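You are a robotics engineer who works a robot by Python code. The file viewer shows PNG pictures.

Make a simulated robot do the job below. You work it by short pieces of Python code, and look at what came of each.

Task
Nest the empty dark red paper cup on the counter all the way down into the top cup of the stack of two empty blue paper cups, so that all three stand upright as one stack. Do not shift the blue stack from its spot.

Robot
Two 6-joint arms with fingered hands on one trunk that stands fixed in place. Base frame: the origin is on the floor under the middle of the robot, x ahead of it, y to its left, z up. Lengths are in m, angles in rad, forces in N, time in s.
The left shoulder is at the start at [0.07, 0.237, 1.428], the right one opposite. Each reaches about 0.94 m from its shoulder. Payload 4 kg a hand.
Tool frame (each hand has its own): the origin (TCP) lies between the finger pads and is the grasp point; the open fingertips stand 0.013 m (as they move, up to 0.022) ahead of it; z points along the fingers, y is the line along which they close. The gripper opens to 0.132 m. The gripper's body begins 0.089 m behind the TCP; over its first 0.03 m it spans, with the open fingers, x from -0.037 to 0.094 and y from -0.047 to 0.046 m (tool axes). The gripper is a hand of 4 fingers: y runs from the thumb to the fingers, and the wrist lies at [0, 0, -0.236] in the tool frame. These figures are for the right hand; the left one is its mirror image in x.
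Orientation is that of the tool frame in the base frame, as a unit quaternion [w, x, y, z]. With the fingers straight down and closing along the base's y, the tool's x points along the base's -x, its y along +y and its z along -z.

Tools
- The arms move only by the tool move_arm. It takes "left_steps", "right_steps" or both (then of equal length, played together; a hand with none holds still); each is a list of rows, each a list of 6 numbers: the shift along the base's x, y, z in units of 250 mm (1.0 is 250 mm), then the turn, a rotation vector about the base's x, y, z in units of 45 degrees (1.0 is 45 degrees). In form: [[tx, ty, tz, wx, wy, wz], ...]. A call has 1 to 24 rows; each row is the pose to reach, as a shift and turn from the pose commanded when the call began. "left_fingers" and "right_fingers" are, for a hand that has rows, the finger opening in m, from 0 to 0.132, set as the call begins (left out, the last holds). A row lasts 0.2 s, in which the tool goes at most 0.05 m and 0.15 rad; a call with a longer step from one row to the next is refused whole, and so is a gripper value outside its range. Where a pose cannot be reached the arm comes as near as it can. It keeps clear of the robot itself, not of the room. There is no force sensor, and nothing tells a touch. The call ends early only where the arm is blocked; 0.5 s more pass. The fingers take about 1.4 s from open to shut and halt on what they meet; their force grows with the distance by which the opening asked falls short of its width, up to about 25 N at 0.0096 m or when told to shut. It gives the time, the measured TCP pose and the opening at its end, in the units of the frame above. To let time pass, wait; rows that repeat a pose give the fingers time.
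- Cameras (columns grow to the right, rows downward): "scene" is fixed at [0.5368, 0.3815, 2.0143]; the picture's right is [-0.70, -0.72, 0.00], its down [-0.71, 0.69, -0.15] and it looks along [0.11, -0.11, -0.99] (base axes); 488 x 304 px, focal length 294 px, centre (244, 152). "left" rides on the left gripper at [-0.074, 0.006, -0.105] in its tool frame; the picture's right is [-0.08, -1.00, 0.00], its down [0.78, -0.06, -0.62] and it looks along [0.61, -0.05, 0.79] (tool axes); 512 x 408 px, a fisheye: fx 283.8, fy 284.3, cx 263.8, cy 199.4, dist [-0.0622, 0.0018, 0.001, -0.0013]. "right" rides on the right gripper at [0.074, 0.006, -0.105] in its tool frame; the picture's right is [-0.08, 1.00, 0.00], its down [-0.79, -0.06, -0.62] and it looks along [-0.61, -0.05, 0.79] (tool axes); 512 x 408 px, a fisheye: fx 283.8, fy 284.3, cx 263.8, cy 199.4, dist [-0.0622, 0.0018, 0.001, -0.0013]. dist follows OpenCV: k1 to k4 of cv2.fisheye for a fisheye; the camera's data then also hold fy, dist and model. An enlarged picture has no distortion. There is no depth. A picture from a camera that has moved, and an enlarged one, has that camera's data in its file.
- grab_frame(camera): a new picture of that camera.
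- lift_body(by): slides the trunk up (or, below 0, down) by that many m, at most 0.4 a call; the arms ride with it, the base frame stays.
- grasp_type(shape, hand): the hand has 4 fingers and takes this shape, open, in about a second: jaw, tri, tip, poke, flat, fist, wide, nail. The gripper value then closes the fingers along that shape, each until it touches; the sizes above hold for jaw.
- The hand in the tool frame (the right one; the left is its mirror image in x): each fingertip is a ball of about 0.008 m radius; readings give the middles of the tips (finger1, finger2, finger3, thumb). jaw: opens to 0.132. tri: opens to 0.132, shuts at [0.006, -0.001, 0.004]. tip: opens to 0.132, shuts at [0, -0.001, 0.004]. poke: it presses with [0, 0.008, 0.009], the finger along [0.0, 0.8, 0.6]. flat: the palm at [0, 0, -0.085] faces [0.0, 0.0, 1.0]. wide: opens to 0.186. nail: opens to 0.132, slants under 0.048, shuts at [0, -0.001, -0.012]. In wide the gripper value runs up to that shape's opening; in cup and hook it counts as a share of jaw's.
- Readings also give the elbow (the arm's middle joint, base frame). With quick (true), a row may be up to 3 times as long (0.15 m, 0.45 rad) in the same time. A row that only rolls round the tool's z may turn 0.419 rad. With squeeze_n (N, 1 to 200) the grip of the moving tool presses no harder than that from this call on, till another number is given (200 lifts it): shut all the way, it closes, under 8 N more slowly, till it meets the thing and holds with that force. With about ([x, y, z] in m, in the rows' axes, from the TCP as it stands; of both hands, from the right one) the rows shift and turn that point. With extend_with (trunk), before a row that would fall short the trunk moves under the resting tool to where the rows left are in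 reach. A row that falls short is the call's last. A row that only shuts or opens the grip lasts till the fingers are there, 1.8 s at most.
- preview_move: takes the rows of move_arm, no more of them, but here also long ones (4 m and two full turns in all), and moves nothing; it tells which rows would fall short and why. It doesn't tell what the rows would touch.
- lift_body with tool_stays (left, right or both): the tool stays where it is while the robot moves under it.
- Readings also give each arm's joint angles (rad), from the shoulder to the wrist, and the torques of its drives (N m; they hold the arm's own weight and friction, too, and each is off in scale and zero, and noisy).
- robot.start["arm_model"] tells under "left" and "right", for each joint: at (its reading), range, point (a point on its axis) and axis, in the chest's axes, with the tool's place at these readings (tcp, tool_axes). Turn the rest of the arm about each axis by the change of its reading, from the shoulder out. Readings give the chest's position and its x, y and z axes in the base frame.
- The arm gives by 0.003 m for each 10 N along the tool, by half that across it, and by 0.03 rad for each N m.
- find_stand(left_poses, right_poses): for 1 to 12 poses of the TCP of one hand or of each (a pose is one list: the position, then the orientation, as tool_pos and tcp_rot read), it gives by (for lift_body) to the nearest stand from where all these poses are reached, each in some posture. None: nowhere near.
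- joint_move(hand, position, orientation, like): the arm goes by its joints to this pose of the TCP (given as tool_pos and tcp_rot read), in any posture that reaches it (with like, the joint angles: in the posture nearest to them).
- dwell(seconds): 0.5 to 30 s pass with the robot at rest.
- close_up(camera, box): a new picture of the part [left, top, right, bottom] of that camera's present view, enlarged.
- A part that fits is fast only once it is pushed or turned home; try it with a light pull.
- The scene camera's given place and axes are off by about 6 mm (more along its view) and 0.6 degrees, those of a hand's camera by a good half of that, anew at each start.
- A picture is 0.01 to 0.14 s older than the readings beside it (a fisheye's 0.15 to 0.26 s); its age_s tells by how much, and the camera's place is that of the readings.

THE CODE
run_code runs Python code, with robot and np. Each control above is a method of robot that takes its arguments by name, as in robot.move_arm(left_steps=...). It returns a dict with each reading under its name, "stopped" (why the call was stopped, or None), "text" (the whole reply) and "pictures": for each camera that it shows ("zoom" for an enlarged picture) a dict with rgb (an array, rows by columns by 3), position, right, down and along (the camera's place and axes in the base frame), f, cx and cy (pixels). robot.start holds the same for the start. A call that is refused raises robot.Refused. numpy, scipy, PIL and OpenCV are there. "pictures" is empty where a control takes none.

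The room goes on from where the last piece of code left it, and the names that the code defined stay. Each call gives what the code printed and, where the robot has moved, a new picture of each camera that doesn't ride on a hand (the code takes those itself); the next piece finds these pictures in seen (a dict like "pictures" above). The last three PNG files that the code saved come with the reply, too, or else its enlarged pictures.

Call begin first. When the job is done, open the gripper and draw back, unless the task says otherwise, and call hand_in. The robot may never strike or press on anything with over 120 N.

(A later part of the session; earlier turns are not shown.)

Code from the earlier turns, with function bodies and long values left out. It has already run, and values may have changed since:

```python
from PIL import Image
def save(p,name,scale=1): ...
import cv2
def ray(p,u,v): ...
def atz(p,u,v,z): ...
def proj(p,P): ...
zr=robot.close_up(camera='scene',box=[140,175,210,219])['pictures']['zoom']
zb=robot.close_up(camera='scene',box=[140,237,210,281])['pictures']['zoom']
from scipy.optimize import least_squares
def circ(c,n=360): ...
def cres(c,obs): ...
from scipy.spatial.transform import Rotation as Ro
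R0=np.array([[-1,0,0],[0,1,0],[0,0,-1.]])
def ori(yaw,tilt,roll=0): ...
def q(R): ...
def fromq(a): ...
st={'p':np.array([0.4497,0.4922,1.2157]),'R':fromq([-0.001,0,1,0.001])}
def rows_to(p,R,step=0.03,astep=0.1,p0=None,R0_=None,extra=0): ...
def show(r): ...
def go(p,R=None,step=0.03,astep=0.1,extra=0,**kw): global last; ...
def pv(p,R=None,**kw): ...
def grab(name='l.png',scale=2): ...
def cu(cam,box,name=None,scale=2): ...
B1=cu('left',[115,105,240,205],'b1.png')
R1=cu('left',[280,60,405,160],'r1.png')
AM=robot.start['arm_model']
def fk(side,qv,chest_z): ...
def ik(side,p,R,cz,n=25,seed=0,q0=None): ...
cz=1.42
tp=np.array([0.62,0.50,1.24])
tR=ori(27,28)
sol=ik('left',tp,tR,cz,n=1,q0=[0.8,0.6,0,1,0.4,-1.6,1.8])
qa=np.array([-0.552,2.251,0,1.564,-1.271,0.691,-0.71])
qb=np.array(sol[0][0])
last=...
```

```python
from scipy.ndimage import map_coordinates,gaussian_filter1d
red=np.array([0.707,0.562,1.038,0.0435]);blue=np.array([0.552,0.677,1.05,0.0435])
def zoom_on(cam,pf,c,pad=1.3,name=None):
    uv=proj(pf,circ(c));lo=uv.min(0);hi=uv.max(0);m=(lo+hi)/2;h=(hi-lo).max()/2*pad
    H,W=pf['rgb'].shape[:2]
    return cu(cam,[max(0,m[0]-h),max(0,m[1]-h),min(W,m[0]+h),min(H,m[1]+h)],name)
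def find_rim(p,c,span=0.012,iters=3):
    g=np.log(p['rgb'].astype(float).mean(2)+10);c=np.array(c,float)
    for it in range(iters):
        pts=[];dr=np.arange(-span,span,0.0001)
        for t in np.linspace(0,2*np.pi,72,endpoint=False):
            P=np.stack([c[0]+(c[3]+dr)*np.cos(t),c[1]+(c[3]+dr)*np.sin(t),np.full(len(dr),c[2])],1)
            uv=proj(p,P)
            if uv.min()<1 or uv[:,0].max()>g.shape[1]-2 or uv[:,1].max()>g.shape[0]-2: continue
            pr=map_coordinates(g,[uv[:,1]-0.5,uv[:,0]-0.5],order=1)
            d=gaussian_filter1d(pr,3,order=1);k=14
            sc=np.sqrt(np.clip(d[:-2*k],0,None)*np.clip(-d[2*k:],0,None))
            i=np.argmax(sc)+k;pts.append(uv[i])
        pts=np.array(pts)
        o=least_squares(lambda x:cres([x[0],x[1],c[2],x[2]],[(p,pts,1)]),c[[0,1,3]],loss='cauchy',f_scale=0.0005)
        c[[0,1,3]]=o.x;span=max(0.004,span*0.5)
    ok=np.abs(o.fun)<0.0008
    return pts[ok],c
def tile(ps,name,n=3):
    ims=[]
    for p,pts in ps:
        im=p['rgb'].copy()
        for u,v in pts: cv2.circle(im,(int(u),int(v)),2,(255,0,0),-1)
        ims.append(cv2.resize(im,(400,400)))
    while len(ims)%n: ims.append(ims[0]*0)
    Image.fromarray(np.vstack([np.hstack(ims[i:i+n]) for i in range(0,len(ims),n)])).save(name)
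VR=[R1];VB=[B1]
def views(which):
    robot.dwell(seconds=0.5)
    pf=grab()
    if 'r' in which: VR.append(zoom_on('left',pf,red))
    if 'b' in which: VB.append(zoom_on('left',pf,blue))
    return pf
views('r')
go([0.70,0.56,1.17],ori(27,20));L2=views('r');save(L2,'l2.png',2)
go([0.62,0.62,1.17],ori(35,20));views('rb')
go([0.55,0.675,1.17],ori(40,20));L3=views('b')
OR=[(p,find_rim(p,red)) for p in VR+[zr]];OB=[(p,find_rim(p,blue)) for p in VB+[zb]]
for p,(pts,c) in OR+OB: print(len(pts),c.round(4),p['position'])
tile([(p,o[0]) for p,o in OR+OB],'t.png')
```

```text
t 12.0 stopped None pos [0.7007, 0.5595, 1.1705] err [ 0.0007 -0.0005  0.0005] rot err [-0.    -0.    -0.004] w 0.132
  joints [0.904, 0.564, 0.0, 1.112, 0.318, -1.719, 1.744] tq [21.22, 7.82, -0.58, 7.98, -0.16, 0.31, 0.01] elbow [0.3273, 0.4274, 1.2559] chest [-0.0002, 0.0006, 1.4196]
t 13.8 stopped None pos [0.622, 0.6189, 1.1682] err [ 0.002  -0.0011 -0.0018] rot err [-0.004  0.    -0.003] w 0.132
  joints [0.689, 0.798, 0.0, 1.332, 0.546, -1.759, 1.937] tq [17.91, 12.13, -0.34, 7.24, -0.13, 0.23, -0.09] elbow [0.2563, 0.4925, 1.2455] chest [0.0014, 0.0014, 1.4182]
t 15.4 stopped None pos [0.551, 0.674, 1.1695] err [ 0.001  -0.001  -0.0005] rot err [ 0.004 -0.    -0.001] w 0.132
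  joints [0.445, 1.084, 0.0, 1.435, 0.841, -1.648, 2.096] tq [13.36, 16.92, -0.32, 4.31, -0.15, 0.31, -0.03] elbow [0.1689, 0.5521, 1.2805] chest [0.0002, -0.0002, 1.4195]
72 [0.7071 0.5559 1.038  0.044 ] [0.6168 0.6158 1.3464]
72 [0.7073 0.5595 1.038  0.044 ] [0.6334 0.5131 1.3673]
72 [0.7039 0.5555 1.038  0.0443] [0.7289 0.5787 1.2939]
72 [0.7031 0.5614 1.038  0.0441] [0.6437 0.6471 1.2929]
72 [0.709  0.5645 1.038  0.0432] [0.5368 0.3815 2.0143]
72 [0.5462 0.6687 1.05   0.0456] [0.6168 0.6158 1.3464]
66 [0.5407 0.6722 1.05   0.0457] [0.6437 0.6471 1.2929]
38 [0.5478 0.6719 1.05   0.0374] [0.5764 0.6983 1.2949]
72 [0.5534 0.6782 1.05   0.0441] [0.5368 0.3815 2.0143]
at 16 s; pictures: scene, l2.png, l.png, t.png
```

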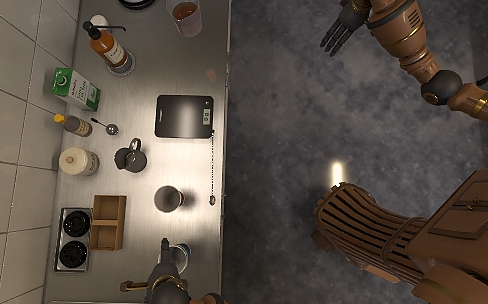

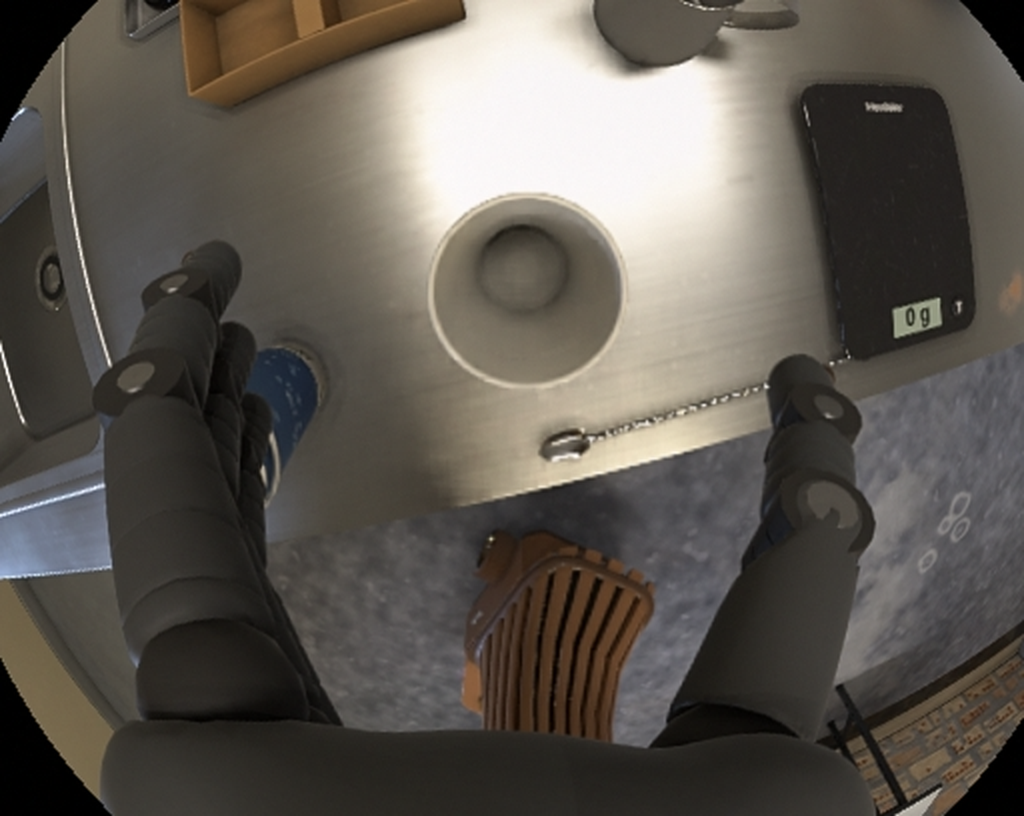

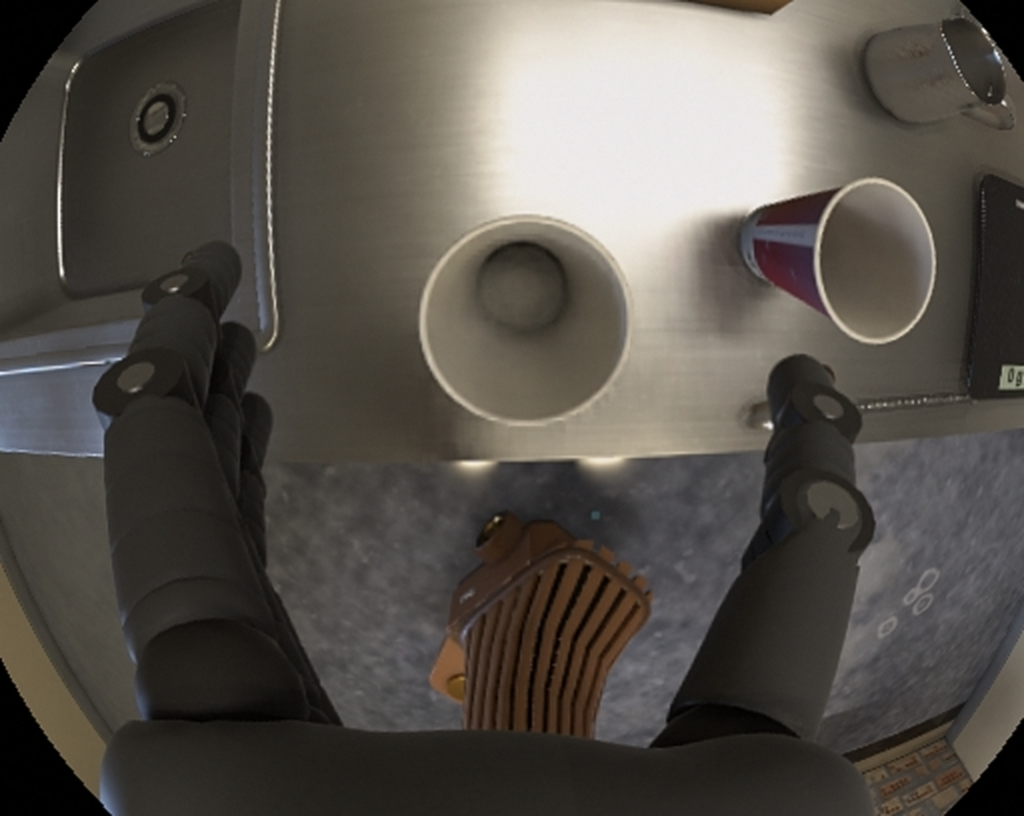

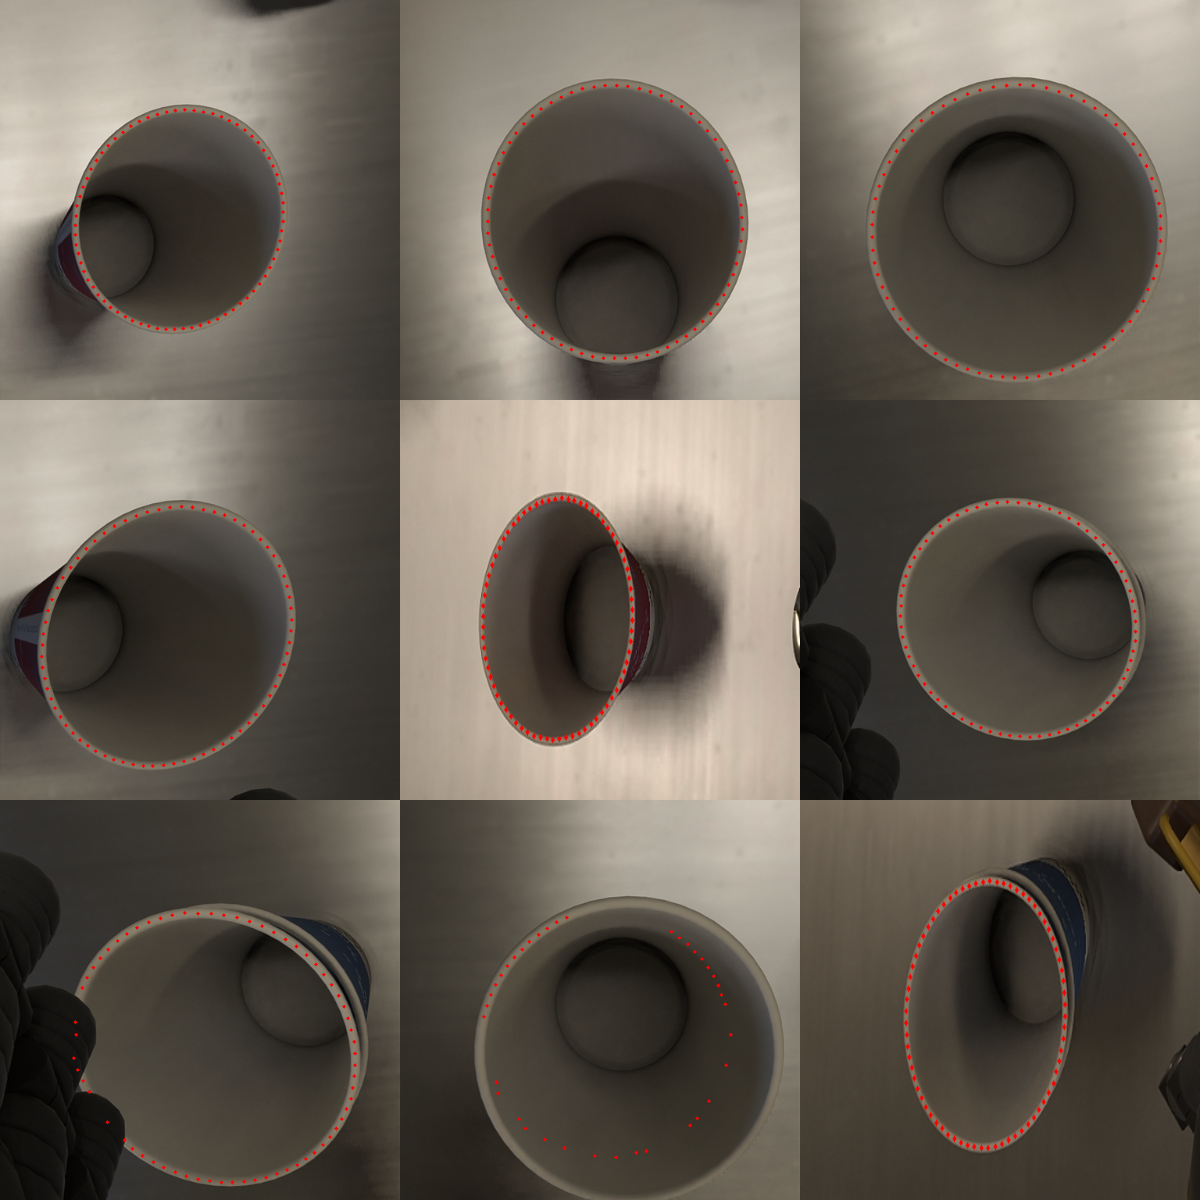

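```python
OB[2]=(VB[2],find_rim(VB[2],[0.545,0.669,1.05,0.0455],span=0.008))
print(OB[2][1][1],len(OB[2][1][0]))
def corr(p,e):
    M=np.stack([p['right'],p['down'],p['along']],1);M2=M@Ro.from_rotvec(e[3:6]).as_matrix()
    o=dict(p);o['position']=np.array(p['position'])+M@e[:3];o['right'],o['down'],o['along']=M2.T;return o
def rays(p,pts):
    pts=np.asarray(pts,float)
    return np.array(p['along'])+np.outer((pts[:,0]-p['cx'])/p['f'],p['right'])+np.outer((pts[:,1]-p['cy'])/p['f'],p['down'])
def cr(c,p,pts):
    d=rays(p,pts);o=np.array(p['position']);P=o+d*((c[2]-o[2])/d[:,2])[:,None]
    return np.hypot(P[:,0]-c[0],P[:,1]-c[1])-c[3]
def bres(x):
    r=x[6];e=x[7:13];es=x[13:19];out=[]
    for O,c in ((OR,np.r_[x[0:3],r]),(OB,np.r_[x[3:6],r])):
        for i,(p,(pts,_)) in enumerate(O):
            out.append(cr(c,corr(p,es if i==len(O)-1 else e),pts)/0.002)
    out+= [e[:3]/0.003,e[3:]/0.006,es[:3]/0.006,es[3:]/0.01]
    return np.concatenate(out)
o=least_squares(bres,np.r_[red[:3],blue[:3],0.044,np.zeros(12)],loss='soft_l1');X=o.x
print(X.round(4),np.sqrt(np.mean(o.fun[:-12]**2))*0.002)
print(np.sqrt(np.diag(np.linalg.inv(o.jac.T@o.jac))).round(4))
```

```text
[0.54799852 0.66290531 1.05       0.04597417] 62
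[ 6.8130e-01  5.4520e-01  1.0452e+00  5.3110e-01  6.4990e-01  1.0721e+00
  4.1900e-02  2.8000e-03  2.4000e-02  1.0600e-02 -7.0000e-04 -1.5000e-02
 -3.0000e-03  4.3000e-03  4.0000e-03  2.1500e-02 -4.7000e-03  2.0100e-02
 -8.8000e-03] 0.0015798490179328615
[0.0066 0.0051 0.0052 0.0054 0.0059 0.0051 0.0004 0.0038 0.0065 0.0084
 0.0055 0.006  0.0041 0.0076 0.0064 0.0126 0.0069 0.0092 0.0063]
at 16 s; pictures: none, as the robot has not moved
```

```python
OB[2]=(VB[2],find_rim(VB[2],[0.545,0.671,1.06,0.044],span=0.012,iters=5))
OB[1]=(VB[1],find_rim(VB[1],[0.5445,0.671,1.06,0.044],span=0.004))
for p,(pts,c) in OB: print(len(pts),c.round(4),p['f'],p['cx'],p['cy'],p['rgb'].shape)
tile([(p,o_[0]) for p,o_ in OB[:3]],'t.png')
def fish_overlay(pf,cs,name):
    im=cv2.resize(pf['rgb'],None,fx=2,fy=2,interpolation=cv2.INTER_CUBIC)
    for c in cs:
        for u,v in proj(pf,circ(c,36)): cv2.circle(im,(int(u*2),int(v*2)),2,(255,0,0),-1)
    Image.fromarray(im).save(name)
fish_overlay(L3,[OB[2][1][1],[0.705,0.557,1.038,0.044]],'o.png')
```

```text
72 [0.5462 0.6687 1.05   0.0456] 948.2 591.5 432.6 (512, 512, 3)
66 [0.545  0.6711 1.06   0.0438] 963.7 631.0 386.3 (512, 512, 3)
61 [0.5491 0.6643 1.06   0.0441] 1023.2 294.4 468.3 (512, 512, 3)
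72 [0.5534 0.6782 1.05   0.0441] 2027.9 720.7 -587.3 (304, 488, 3)
at 16 s; pictures: t.png, o.png
```

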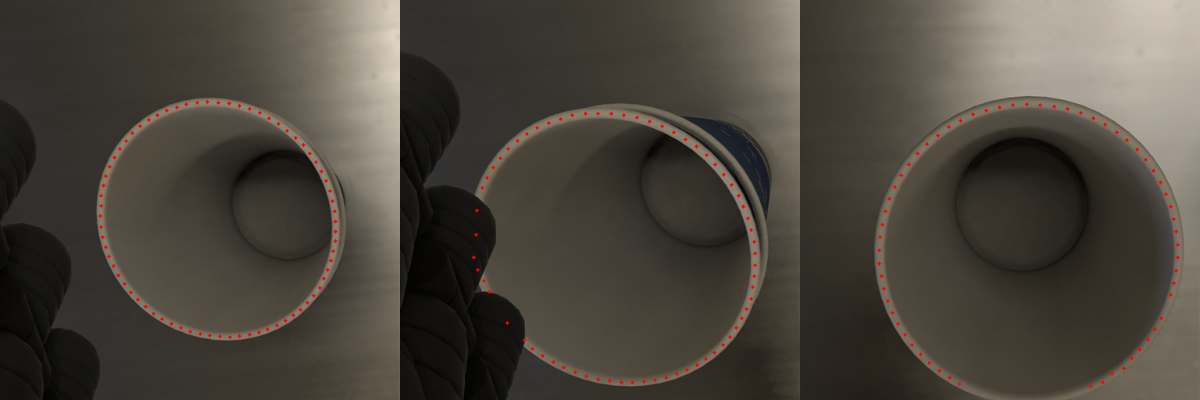

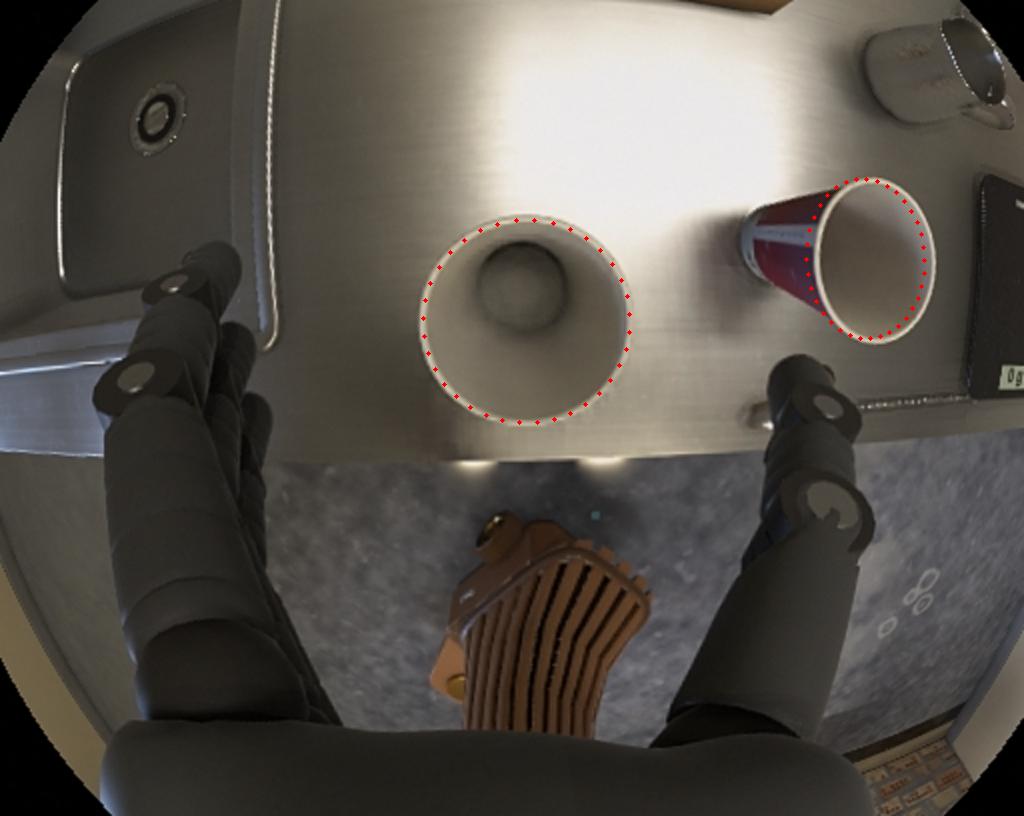

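```python
VR.append(zoom_on('left',L3,[0.705,0.557,1.046,0.043],pad=1.5,name='r4.png'))
OR.insert(4,(VR[-1],find_rim(VR[-1],[0.705,0.557,1.046,0.043],span=0.008)))
print(OR[4][1][1],len(OR[4][1][0]))
def bundle(OR,OB,same_r=True):
    keys=sorted({tuple(np.round(p['position'],4)) for p,_ in OR+OB})
    nk=len(keys)
    def bres(x):
        e=x[8:14];out=[]
        for O,c in ((OR,x[0:4]),(OB,x[4:8])):
            for p,(pts,_) in O:
                k=keys.index(tuple(np.round(p['position'],4)));ek=x[14+6*k:20+6*k]
                sc=p['position'][2]>1.9
                out.append(cr(c,corr(p,ek if sc else ek+e),pts)/0.001)
        out+=[e[:3]/0.003,e[3:]/0.006,[(x[3]-x[7])/(0.0001 if same_r else 1)]]
        for k in range(nk):
            ek=x[14+6*k:20+6*k];sc=keys[k][2]>1.9
            out+=[ek[:3]/(0.006 if sc else 0.0008),ek[3:]/(0.01 if sc else 0.003)]
        return np.concatenate(out)
    o=least_squares(bres,np.r_[red,blue,np.zeros(6+6*nk)])
    np.set_printoptions(suppress=True)
    print('red',o.x[:4].round(4),'blue',o.x[4:8].round(4),'e',o.x[8:14].round(4),'cost',o.cost)
    print(np.sqrt(np.diag(np.linalg.inv(o.jac.T@o.jac)))[:14].round(4))
    for k in range(nk): print(keys[k],o.x[14+6*k:20+6*k].round(4))
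    return o.x
X=bundle(OR,OB)
```

```text
[0.70574298 0.55594658 1.046      0.04347565] 72
red [0.7024 0.558  1.0456 0.043 ] blue [0.5473 0.6662 1.0663 0.0431] e [ 0.0008  0.0012 -0.0006 -0.0028 -0.0054 -0.0018] cost 33.636302345415054
[0.0029 0.0028 0.0033 0.0002 0.0027 0.0028 0.0032 0.0002 0.0027 0.0028
 0.0026 0.004  0.0032 0.0043]
(np.float64(0.5368), np.float64(0.3815), np.float64(2.0143)) [ 0.0029  0.0028  0.0003  0.0051  0.0025 -0.0099]
(np.float64(0.5764), np.float64(0.6983), np.float64(1.2949)) [-0.0007 -0.0005  0.0003  0.0007 -0.005  -0.0022]
(np.float64(0.6168), np.float64(0.6158), np.float64(1.3464)) [-0.0009  0.      0.0002  0.001   0.0002 -0.0016]
(np.float64(0.6334), np.float64(0.5131), np.float64(1.3673)) [-0.      0.0003  0.0001 -0.0018 -0.0001 -0.0002]
(np.float64(0.6437), np.float64(0.6471), np.float64(1.2929)) [ 0.0028  0.0008 -0.001  -0.0022  0.0071  0.0041]
(np.float64(0.7289), np.float64(0.5787), np.float64(1.2939)) [-0.001  -0.0005  0.0003  0.0016 -0.0035 -0.0007]
at 16 s; pictures: r4.png
```

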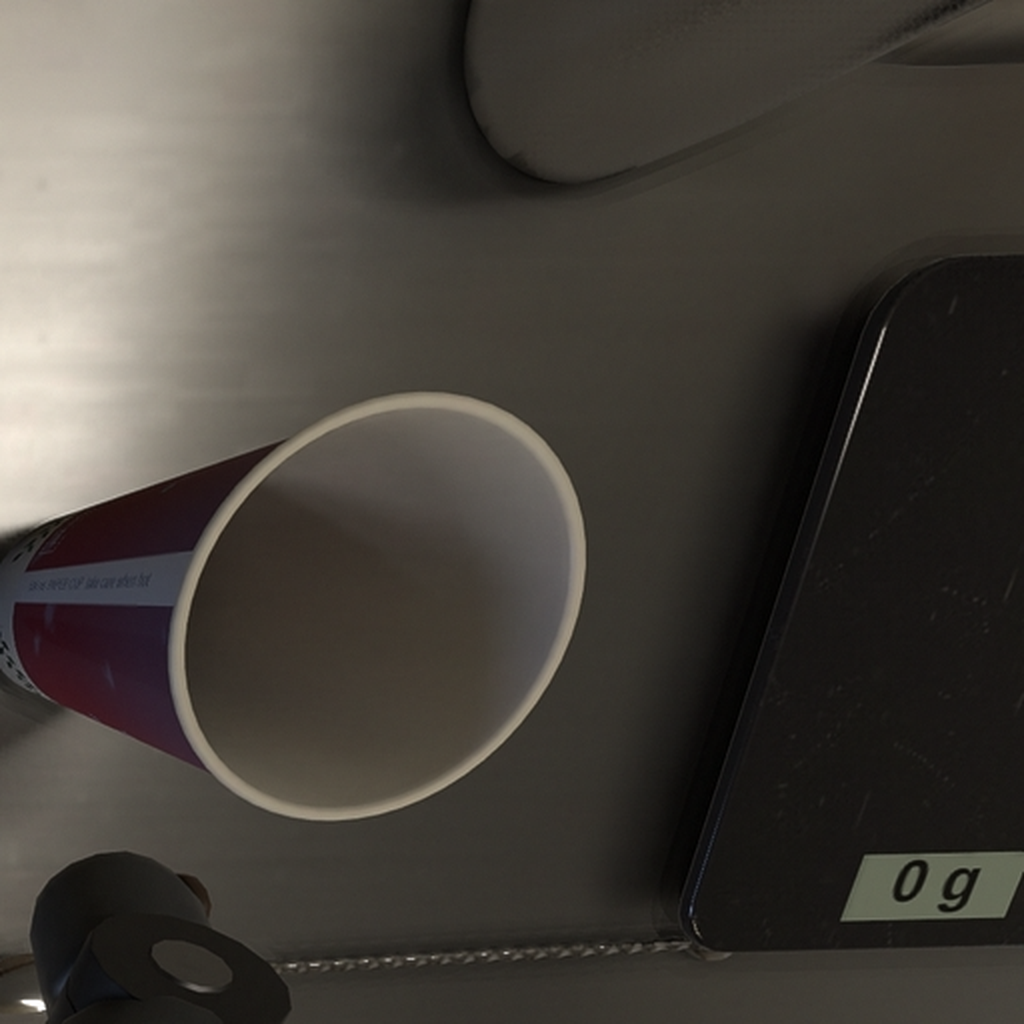

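```python
red=X[:4].copy();blue=X[4:8].copy()
qr0=[0.932,0,0,1.077,0,-2.009,-1.571]
for p,yw,tl in [([0.58,0.08,1.04],85,42),([0.55,0.05,1.04],85,42),([0.6,0.1,1.04],85,42),([0.55,0.10,1.04],82,42),([0.52,0.06,1.04],80,42)]:
    print(p,ik('right',np.array(p),ori(yw,tl),1.42,n=6,q0=qr0))
sr={'p':np.array([0.70,-0.236,1.111]),'R':Ro.from_matrix(R0)}
rows=rows_to([0.56,0.06,1.04],ori(84,42),p0=sr['p'],R0_=sr['R'],astep=0.12);print(len(rows))
print(robot.preview_move(right_steps=rows)['text'])
```

```text
[0.58, 0.08, 1.04] [([0.42, -0.39, 0.0, 1.47, 0.37, -1.74, -2.82], [0.23, -0.1, 1.13]), ([0.42, -0.39, 0.0, 1.47, -2.78, 1.74, 0.32], [0.23, -0.1, 1.13])]
[0.55, 0.05, 1.04] [([0.33, -0.36, 0.0, 1.63, 0.39, -1.81, -2.83], [0.21, -0.11, 1.11]), ([0.33, -0.36, 0.0, 1.63, -2.75, 1.81, 0.31], [0.21, -0.11, 1.11])]
[0.6, 0.1, 1.04] [([0.49, -0.4, 0.0, 1.36, 0.36, -1.68, -2.82], [0.25, -0.1, 1.14]), ([0.49, -0.4, 0.0, 1.36, -2.78, 1.68, 0.32], [0.25, -0.1, 1.14])]
[0.55, 0.1, 1.04] []
[0.52, 0.06, 1.04] []
14
right hand would fall short: row 9, 10, 11, 12, 13, 14 (row 9: the arm would meet the robot's body; short by 0.012 m and 0.052 rad; no clear posture reaches the last pose from here; it does with the tool turned by [0.035, 0.384, 0.349] rad about the base axes; with extend_with the robot looks for a place from which the rows are in reach)
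right fingertips at the last pose, as now bent (base frame): [[0.484, 0.053, 1.021], [0.485, 0.07, 1.037], [0.487, 0.087, 1.052], [0.634, 0.054, 1.038]]
at 16 s; pictures: scene
```

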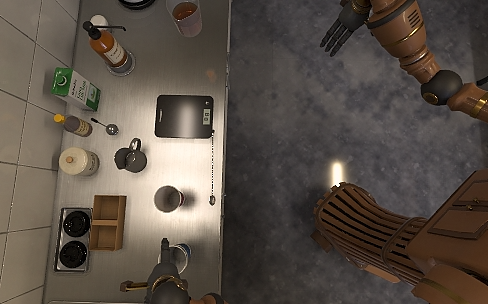

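```python
for p,yw,tl in [([0.68,0.04,1.04],92,45),([0.68,0.0,1.04],92,45),([0.66,-0.03,1.04],90,45),([0.62,-0.05,1.04],88,45),([0.70,0.08,1.04],92,50)]:
    rows=rows_to(p,ori(yw,tl),p0=sr['p'],R0_=sr['R'],astep=0.12)
    print(p,robot.preview_move(right_steps=rows)['text'].split('\n')[0], ik('right',np.array(p),ori(yw,tl),1.42,n=1,q0=[0.49,-0.3,0,1.36,0.36,-1.68,-2.82]))
```

```text
[0.68, 0.04, 1.04] every row is in reach [([0.81, -0.18, 0.0, 0.87, 0.65, -1.59, -3.0], [0.35, -0.17, 1.2])]
[0.68, 0.0, 1.04] every row is in reach []
[0.66, -0.03, 1.04] every row is in reach [([0.69, -0.07, 0.0, 1.1, 0.73, -1.7, -2.96], [0.32, -0.21, 1.16])]
[0.62, -0.05, 1.04] every row is in reach [([0.54, -0.04, 0.0, 1.35, 0.76, -1.77, -2.88], [0.28, -0.22, 1.13])]
[0.7, 0.08, 1.04] right hand would fall short: row 15 (row 15: joint 6 at its end (1 is at the shoulder); short by 0.008 m and 0.052 rad; another posture of the arm reaches the last pose; with extend_with the robot looks for a place from which the rows are in reach) []
at 16 s; pictures: scene
```

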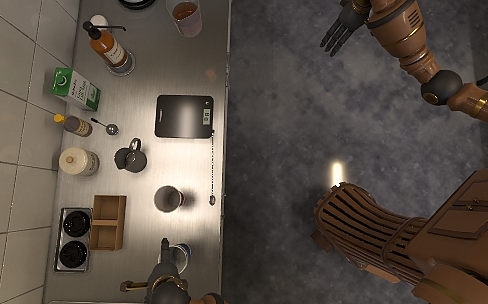

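```python
def gor(p,R,**kw):
    rows=rows_to(p,R,p0=sr['p'],R0_=sr['R'],astep=0.12)
    t=robot.preview_move(right_steps=rows)['text'].split('\n')[0]
    assert t.startswith('every'),t
    r=robot.move_arm(right_steps=rows,**kw);sr['p']=np.array(p,float);sr['R']=R
    print(r['stopped'],r['right_tool_pos'],r['right_joint angles'],r['chest position'],r['left_tool_pos']);return r
gor([0.68,0.04,1.05],ori(88,45));robot.dwell(seconds=0.5)
RF=robot.grab_frame(camera='right')['pictures']['right'];save(RF,'r.png',2)
print({k:v for k,v in RF.items() if k!='rgb'})
def side(P,half=45,name='side.png',scale=2):
    pf=robot.grab_frame(camera='right')['pictures']['right']
    u,v=proj(pf,np.array(P))[0]
    p=cu('right',[u-half,v-half,u+half,v+half])
    im=Image.fromarray(p['rgb'][::-1,::-1]);im.resize((im.width*scale,im.height*scale),Image.LANCZOS).save(name)
    return p
S1=side([0.62,0.61,1.03],60)
```

```text
None [0.6786, 0.0407, 1.0497] [0.754, -0.194, 0.0, 0.995, 0.634, -1.6, -2.909] [0.002, -0.0003, 1.4185] [0.55, 0.6743, 1.1698]
{'position': array([ 0.6697, -0.0867,  1.0709]), 'right': array([-0.9942,  0.093 ,  0.0538]), 'down': array([0.0646, 0.1174, 0.991 ]), 'along': array([ 0.0859,  0.9887, -0.1228]), 'f': 283.8, 'cx': 263.8, 'cy': 199.4, 'fy': 284.3, 'dist': array([-0.0622,  0.0018,  0.001 , -0.0013]), 'model': 'fisheye', 'age_s': 0.23}
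at 20 s; pictures: scene, r.png, side.png
```

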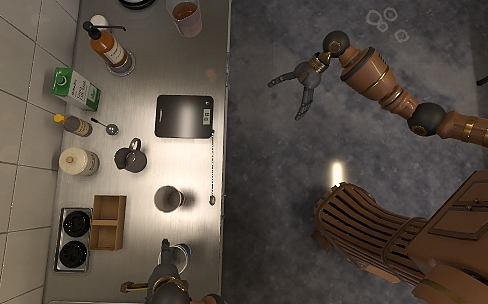

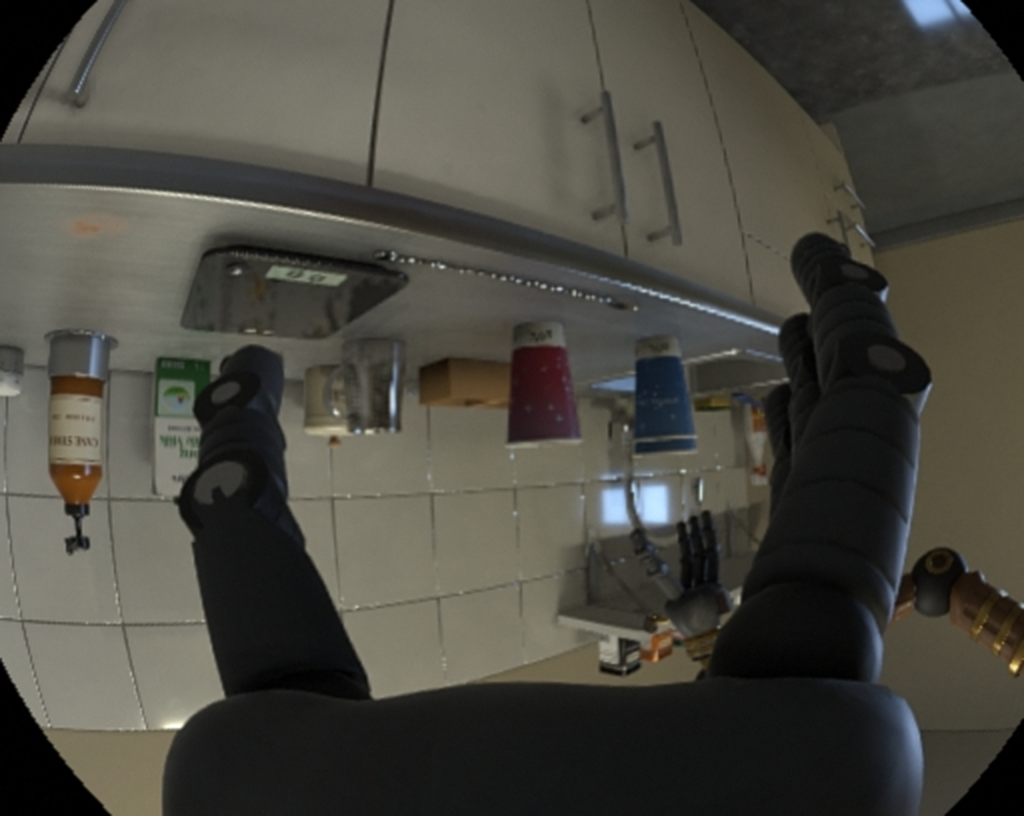

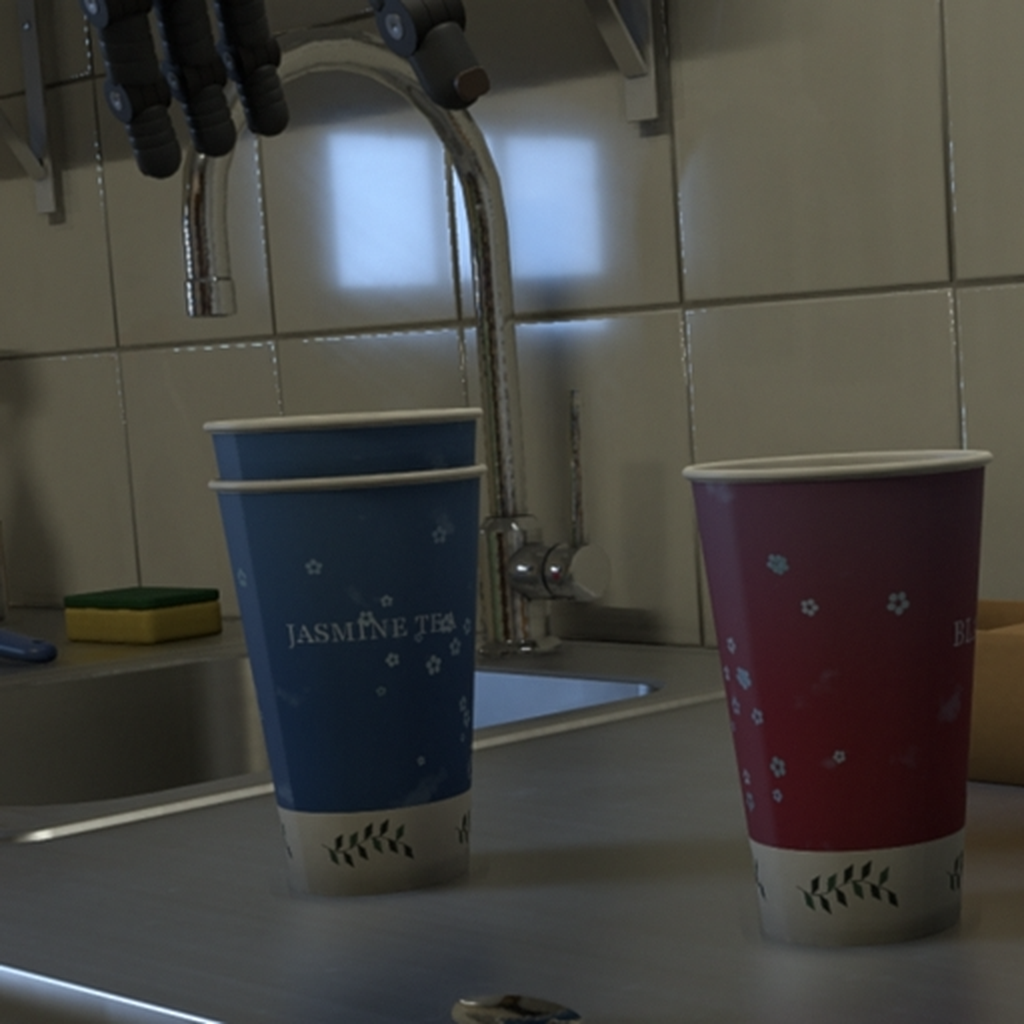

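```python
def side_pt(p,u,v,Pref,scale=2):
    H,W=p['rgb'].shape[:2]
    d=ray(p,W-u/scale,H-v/scale);o=np.array(p['position']);n=np.array(Pref)-o;n[2]=0;n/=np.linalg.norm(n)
    return o+d*((np.array(Pref)-o)@n)/(d@n)
for nm,pts,ref in [('blue top',[(204,427),(483,412)],blue[:3]),('blue low',[(208,486),(487,469)],blue[:3]),('blue base',[(290,884),(470,873)],blue[:3]),('red',[(683,473),(993,457)],red[:3]),('red base',[(760,930),(961,918)],red[:3])]:
    a,b=[side_pt(S1,u,v,ref) for u,v in pts];print(nm,((a+b)/2).round(4),(np.linalg.norm(a-b)/2).round(4))
r_=go([0.702,0.558,1.13],ori(27,15),left_fingers=0.088)
print(r_['left_fingertips'])
S2=side([0.70,0.56,1.11],50);grab()
```

```text
blue top [0.5547 0.6674 1.0628] 0.0447
blue low [0.5544 0.6673 1.0437] 0.0449
blue base [0.5536 0.6672 0.9083] 0.0296
red [0.7094 0.5576 1.0432] 0.0447
red base [0.7082 0.5577 0.9078] 0.0297
t 21.7 stopped None pos [0.7052, 0.5576, 1.1306] err [ 0.0032 -0.0004  0.0006] rot err [-0.003 -0.001 -0.001] w 0.087
  joints [0.942, 0.529, 0.0, 0.949, 0.286, -1.681, 1.712] tq [22.03, 7.7, -0.44, 7.74, -0.1, 0.19, -0.07] elbow [0.34, 0.4174, 1.259] chest [0.0017, 0.0002, 1.4187]
[[-0.0232, 0.0508, 0.0063], [0.0001, 0.0512, 0.006], [0.0235, 0.0509, 0.0067], [0.0002, -0.0525, 0.0046]]
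at 22 s; pictures: scene, side.png, l.png
```

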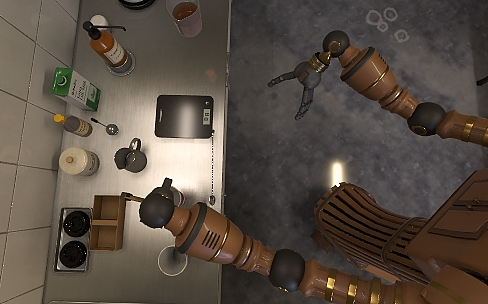

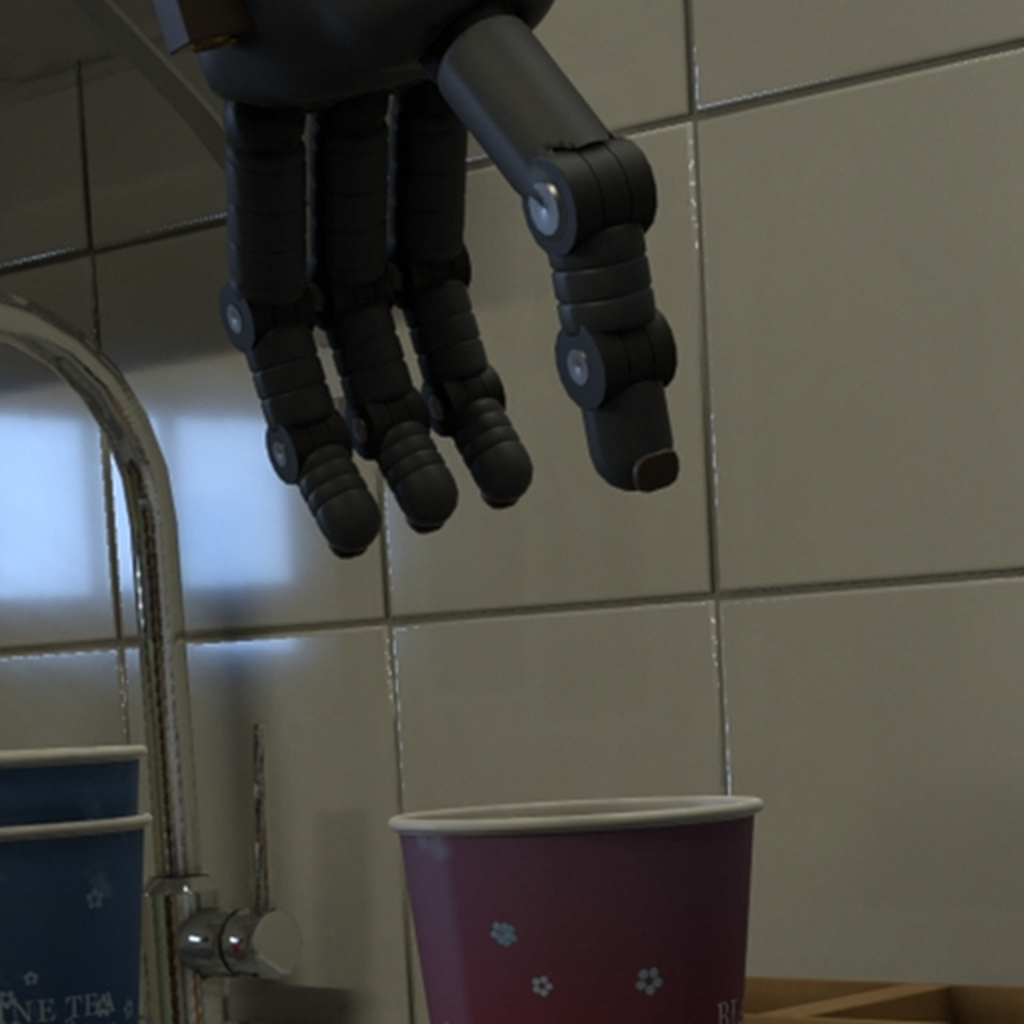

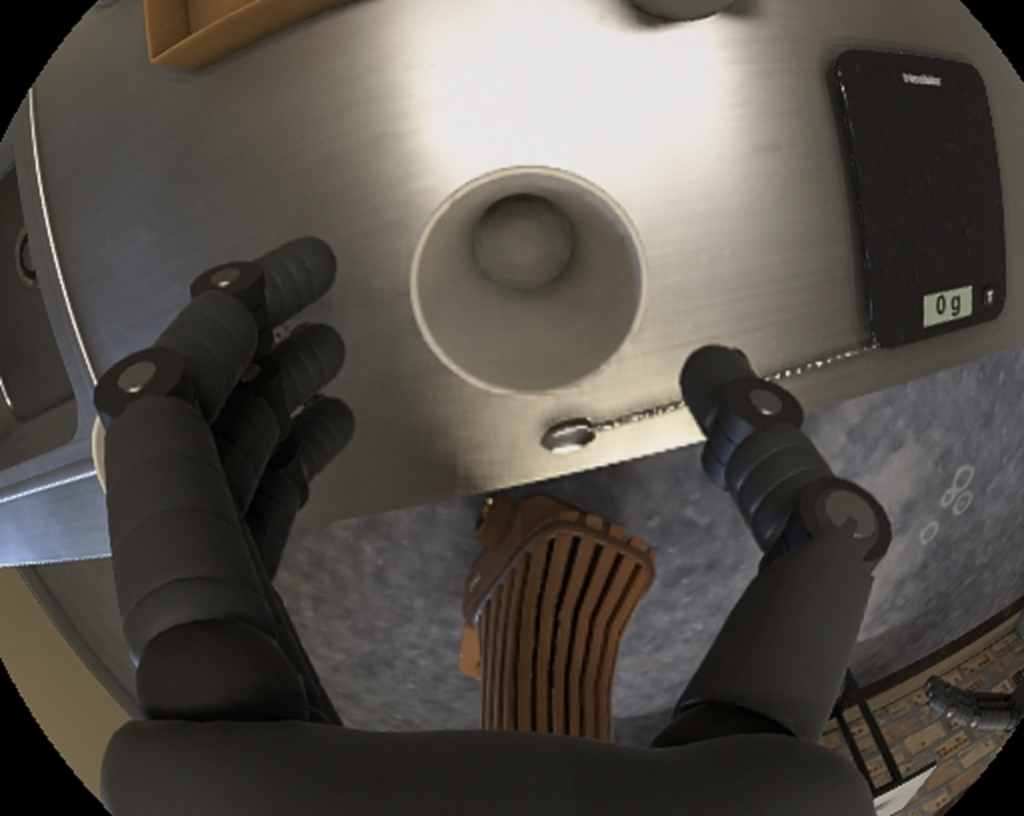

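```python
E=X[8:14]
def meas(c,name=None,pad=1.45,span=0.008):
    pf=grab();p=zoom_on('left',pf,c,pad=pad);pts,cc=find_rim(p,c,span=span)
    o=least_squares(lambda x:cr([x[0],x[1],x[2],0.043],corr(p,E),pts),c[:3],loss='soft_l1',f_scale=0.0003)
    print('rim',o.x.round(4),len(pts),'rms',np.sqrt(np.mean(o.fun**2)).round(5))
    if name: tile([(p,pts)],name,1)
    return o.x,p,pts
m,p_,pts_=meas(red)
go([0.701,0.557,1.075],left_fingers=0.12,step=0.02);r_=robot.dwell(seconds=0.5);show(r_)
m,p_,pts_=meas(red,'t.png')
S=side([0.70,0.56,1.05],50)
```

```text
rim [0.7065 0.555  1.0457] 65 rms 0.00012
t 23.5 stopped None pos [0.7018, 0.5564, 1.076] err [ 0.0008 -0.0006  0.001 ] rot err [-0.003 -0.001 -0.001] w 0.1193
  joints [0.876, 0.517, 0.0, 0.906, 0.297, -1.576, 1.716] tq [22.07, 8.18, -0.26, 8.36, -0.04, 0.32, -0.01] elbow [0.3304, 0.4141, 1.2433] chest [0.0008, 0.0003, 1.4193]
t 24.0 stopped None pos [0.7003, 0.5569, 1.0759] err [-0.0007 -0.0001  0.0009] rot err [-0.003  0.001 -0.001] w 0.1193
  joints [0.873, 0.517, 0.0, 0.911, 0.298, -1.578, 1.717] tq [22.17, 8.02, -0.3, 8.25, -0.03, 0.34, 0.01] elbow [0.3328, 0.4121, 1.2446] chest [0.0008, 0.0003, 1.4193]
rim [0.7021 0.5557 1.0473] 63 rms 0.00016
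at 24 s; pictures: scene, l.png, t.png, side.png
```

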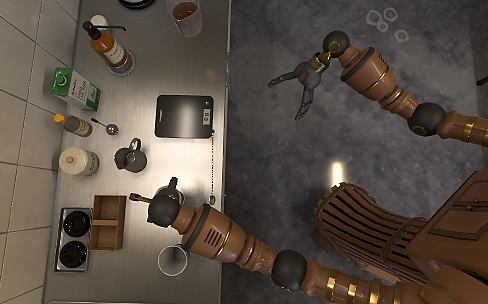

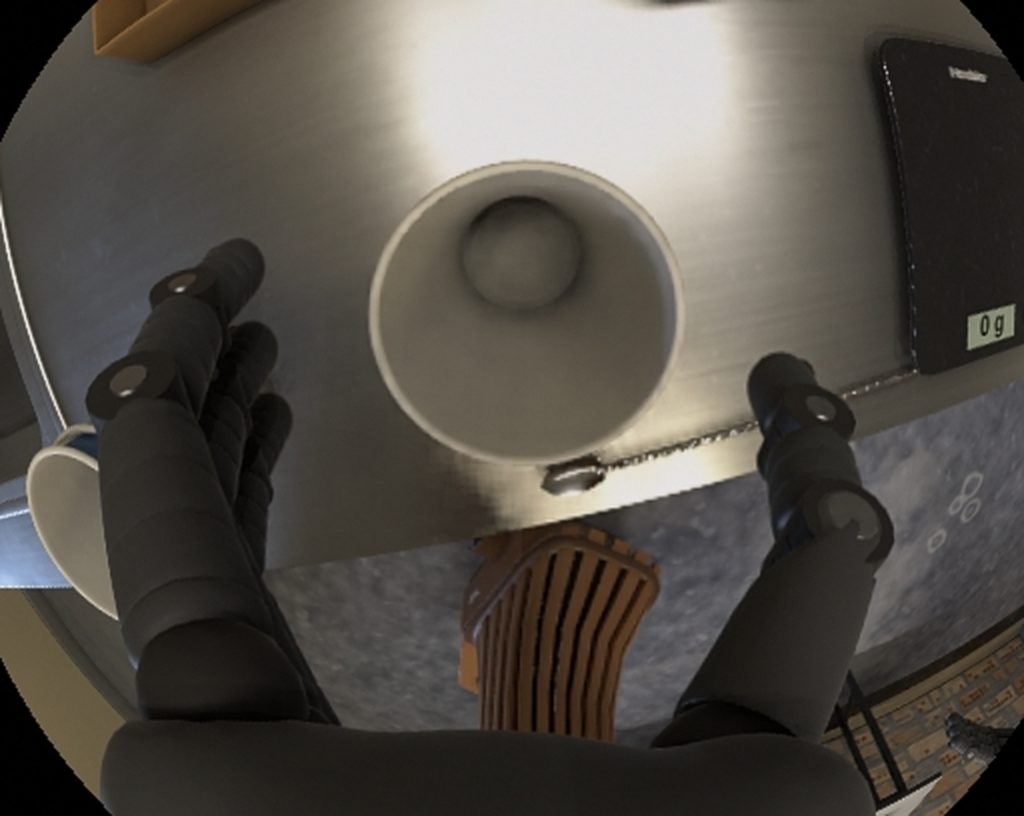

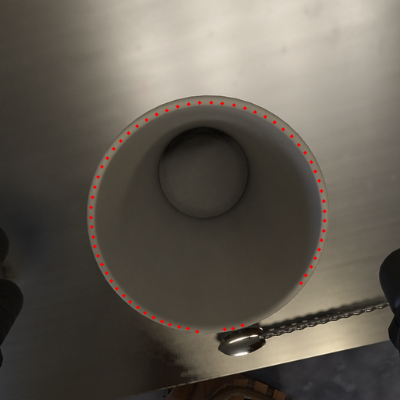

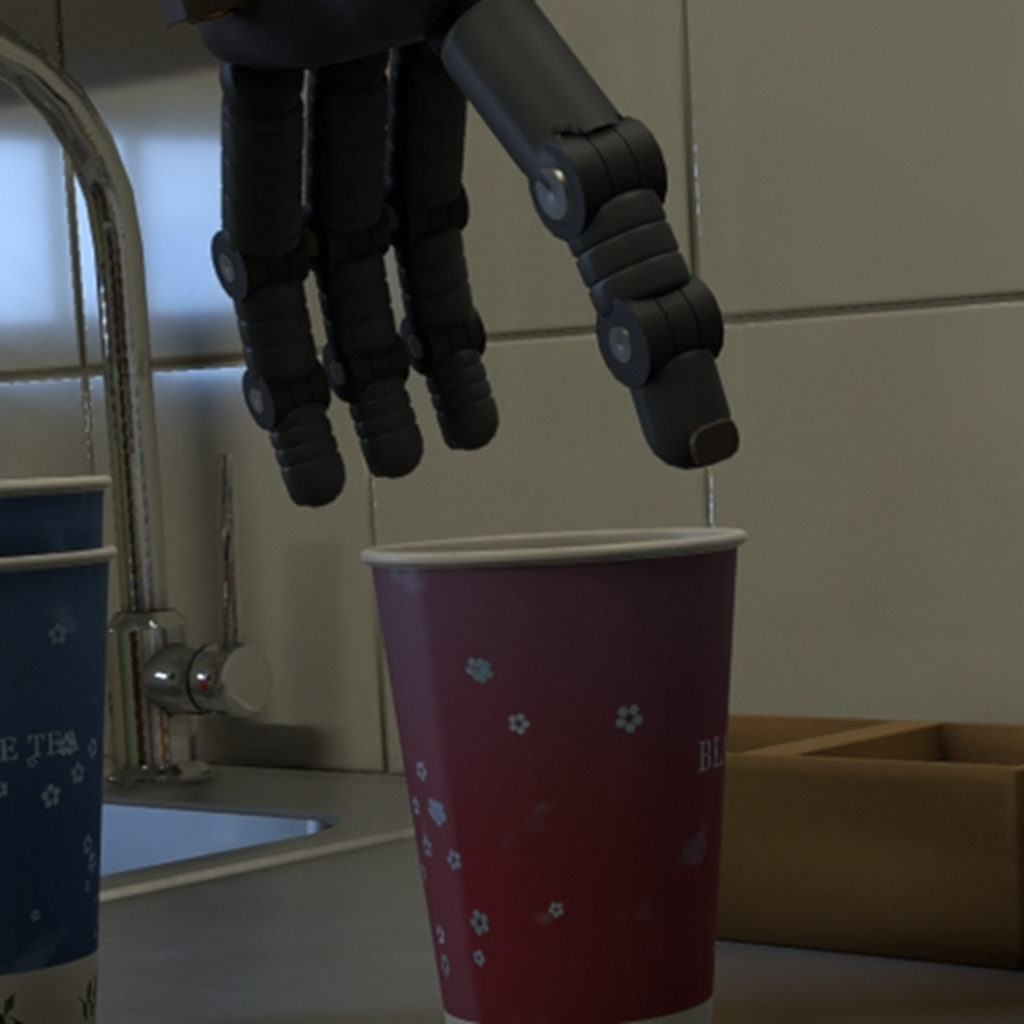

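```python
Rm=fromq(r_['left_tcp_rot']);tips=Rm.apply(np.array(r_['left_fingertips']))+np.array(r_['left_tool_pos']);print(tips.round(4))
for (u,v),T in zip([(470,421),(390,448),(314,477),(680,435)],tips):
    print((side_pt(S,u,v,T)-T).round(4))
a,b=[side_pt(S,u,v,red[:3]) for u,v in [(361,556),(747,537)]];print((a+b)/2)
pf=robot.grab_frame(camera='left')['pictures']['left']
print((proj(corr(pf,E),tips)*2).round(0))
```

```text
[[0.6906 0.6278 1.0761]
 [0.6709 0.6186 1.0699]
 [0.6512 0.6086 1.0643]
 [0.7325 0.4949 1.0722]]
[ 0.0027 -0.0001 -0.0022]
[ 0.0016 -0.     -0.0017]
[ 0.0022  0.0001 -0.0021]
[-0.0001  0.     -0.0041]
[0.7087205  0.55765156 1.04382252]
[[242. 256.]
 [255. 336.]
 [270. 406.]
 [791. 377.]]
at 24 s; pictures: none, as the robot has not moved
```

```python
go([0.7035,0.556,1.033],step=0.01);r_=go(st['p'],left_fingers=0.10,extra=2)
print(r_['left_fingertips'])
robot.dwell(seconds=0.5)
m,p_,pts_=meas(red);save(p_,'t.png',2)
S=side([0.70,0.56,1.02],50)
```

```text
t 25.4 stopped None pos [0.7029, 0.5561, 1.0344] err [-0.0006  0.0001  0.0014] rot err [-0.003  0.001 -0.001] w 0.1193
  joints [0.859, 0.496, 0.0, 0.82, 0.286, -1.473, 1.705] tq [21.63, 8.16, -0.33, 8.87, -0.04, 0.31, 0.01] elbow [0.3303, 0.4078, 1.2392] chest [0.001, 0.0003, 1.4193]
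t 26.8 stopped None pos [0.7024, 0.5565, 1.0347] err [-0.0011  0.0005  0.0017] rot err [-0.003  0.001 -0.001] w 0.1017
  joints [0.859, 0.496, 0.0, 0.82, 0.288, -1.475, 1.705] tq [22.11, 8.22, -0.29, 8.63, 0.01, 0.31, 0.02] elbow [0.3303, 0.4078, 1.2392] chest [0.0007, 0.0004, 1.4193]
[[-0.0229, 0.0578, 0.0063], [0.0, 0.0578, 0.0054], [0.0229, 0.0581, 0.0053], [-0.0003, -0.06, 0.0046]]
rim [0.7037 0.5562 1.0476] 58 rms 0.00018
at 27 s; pictures: scene, l.png, t.png, side.png
```

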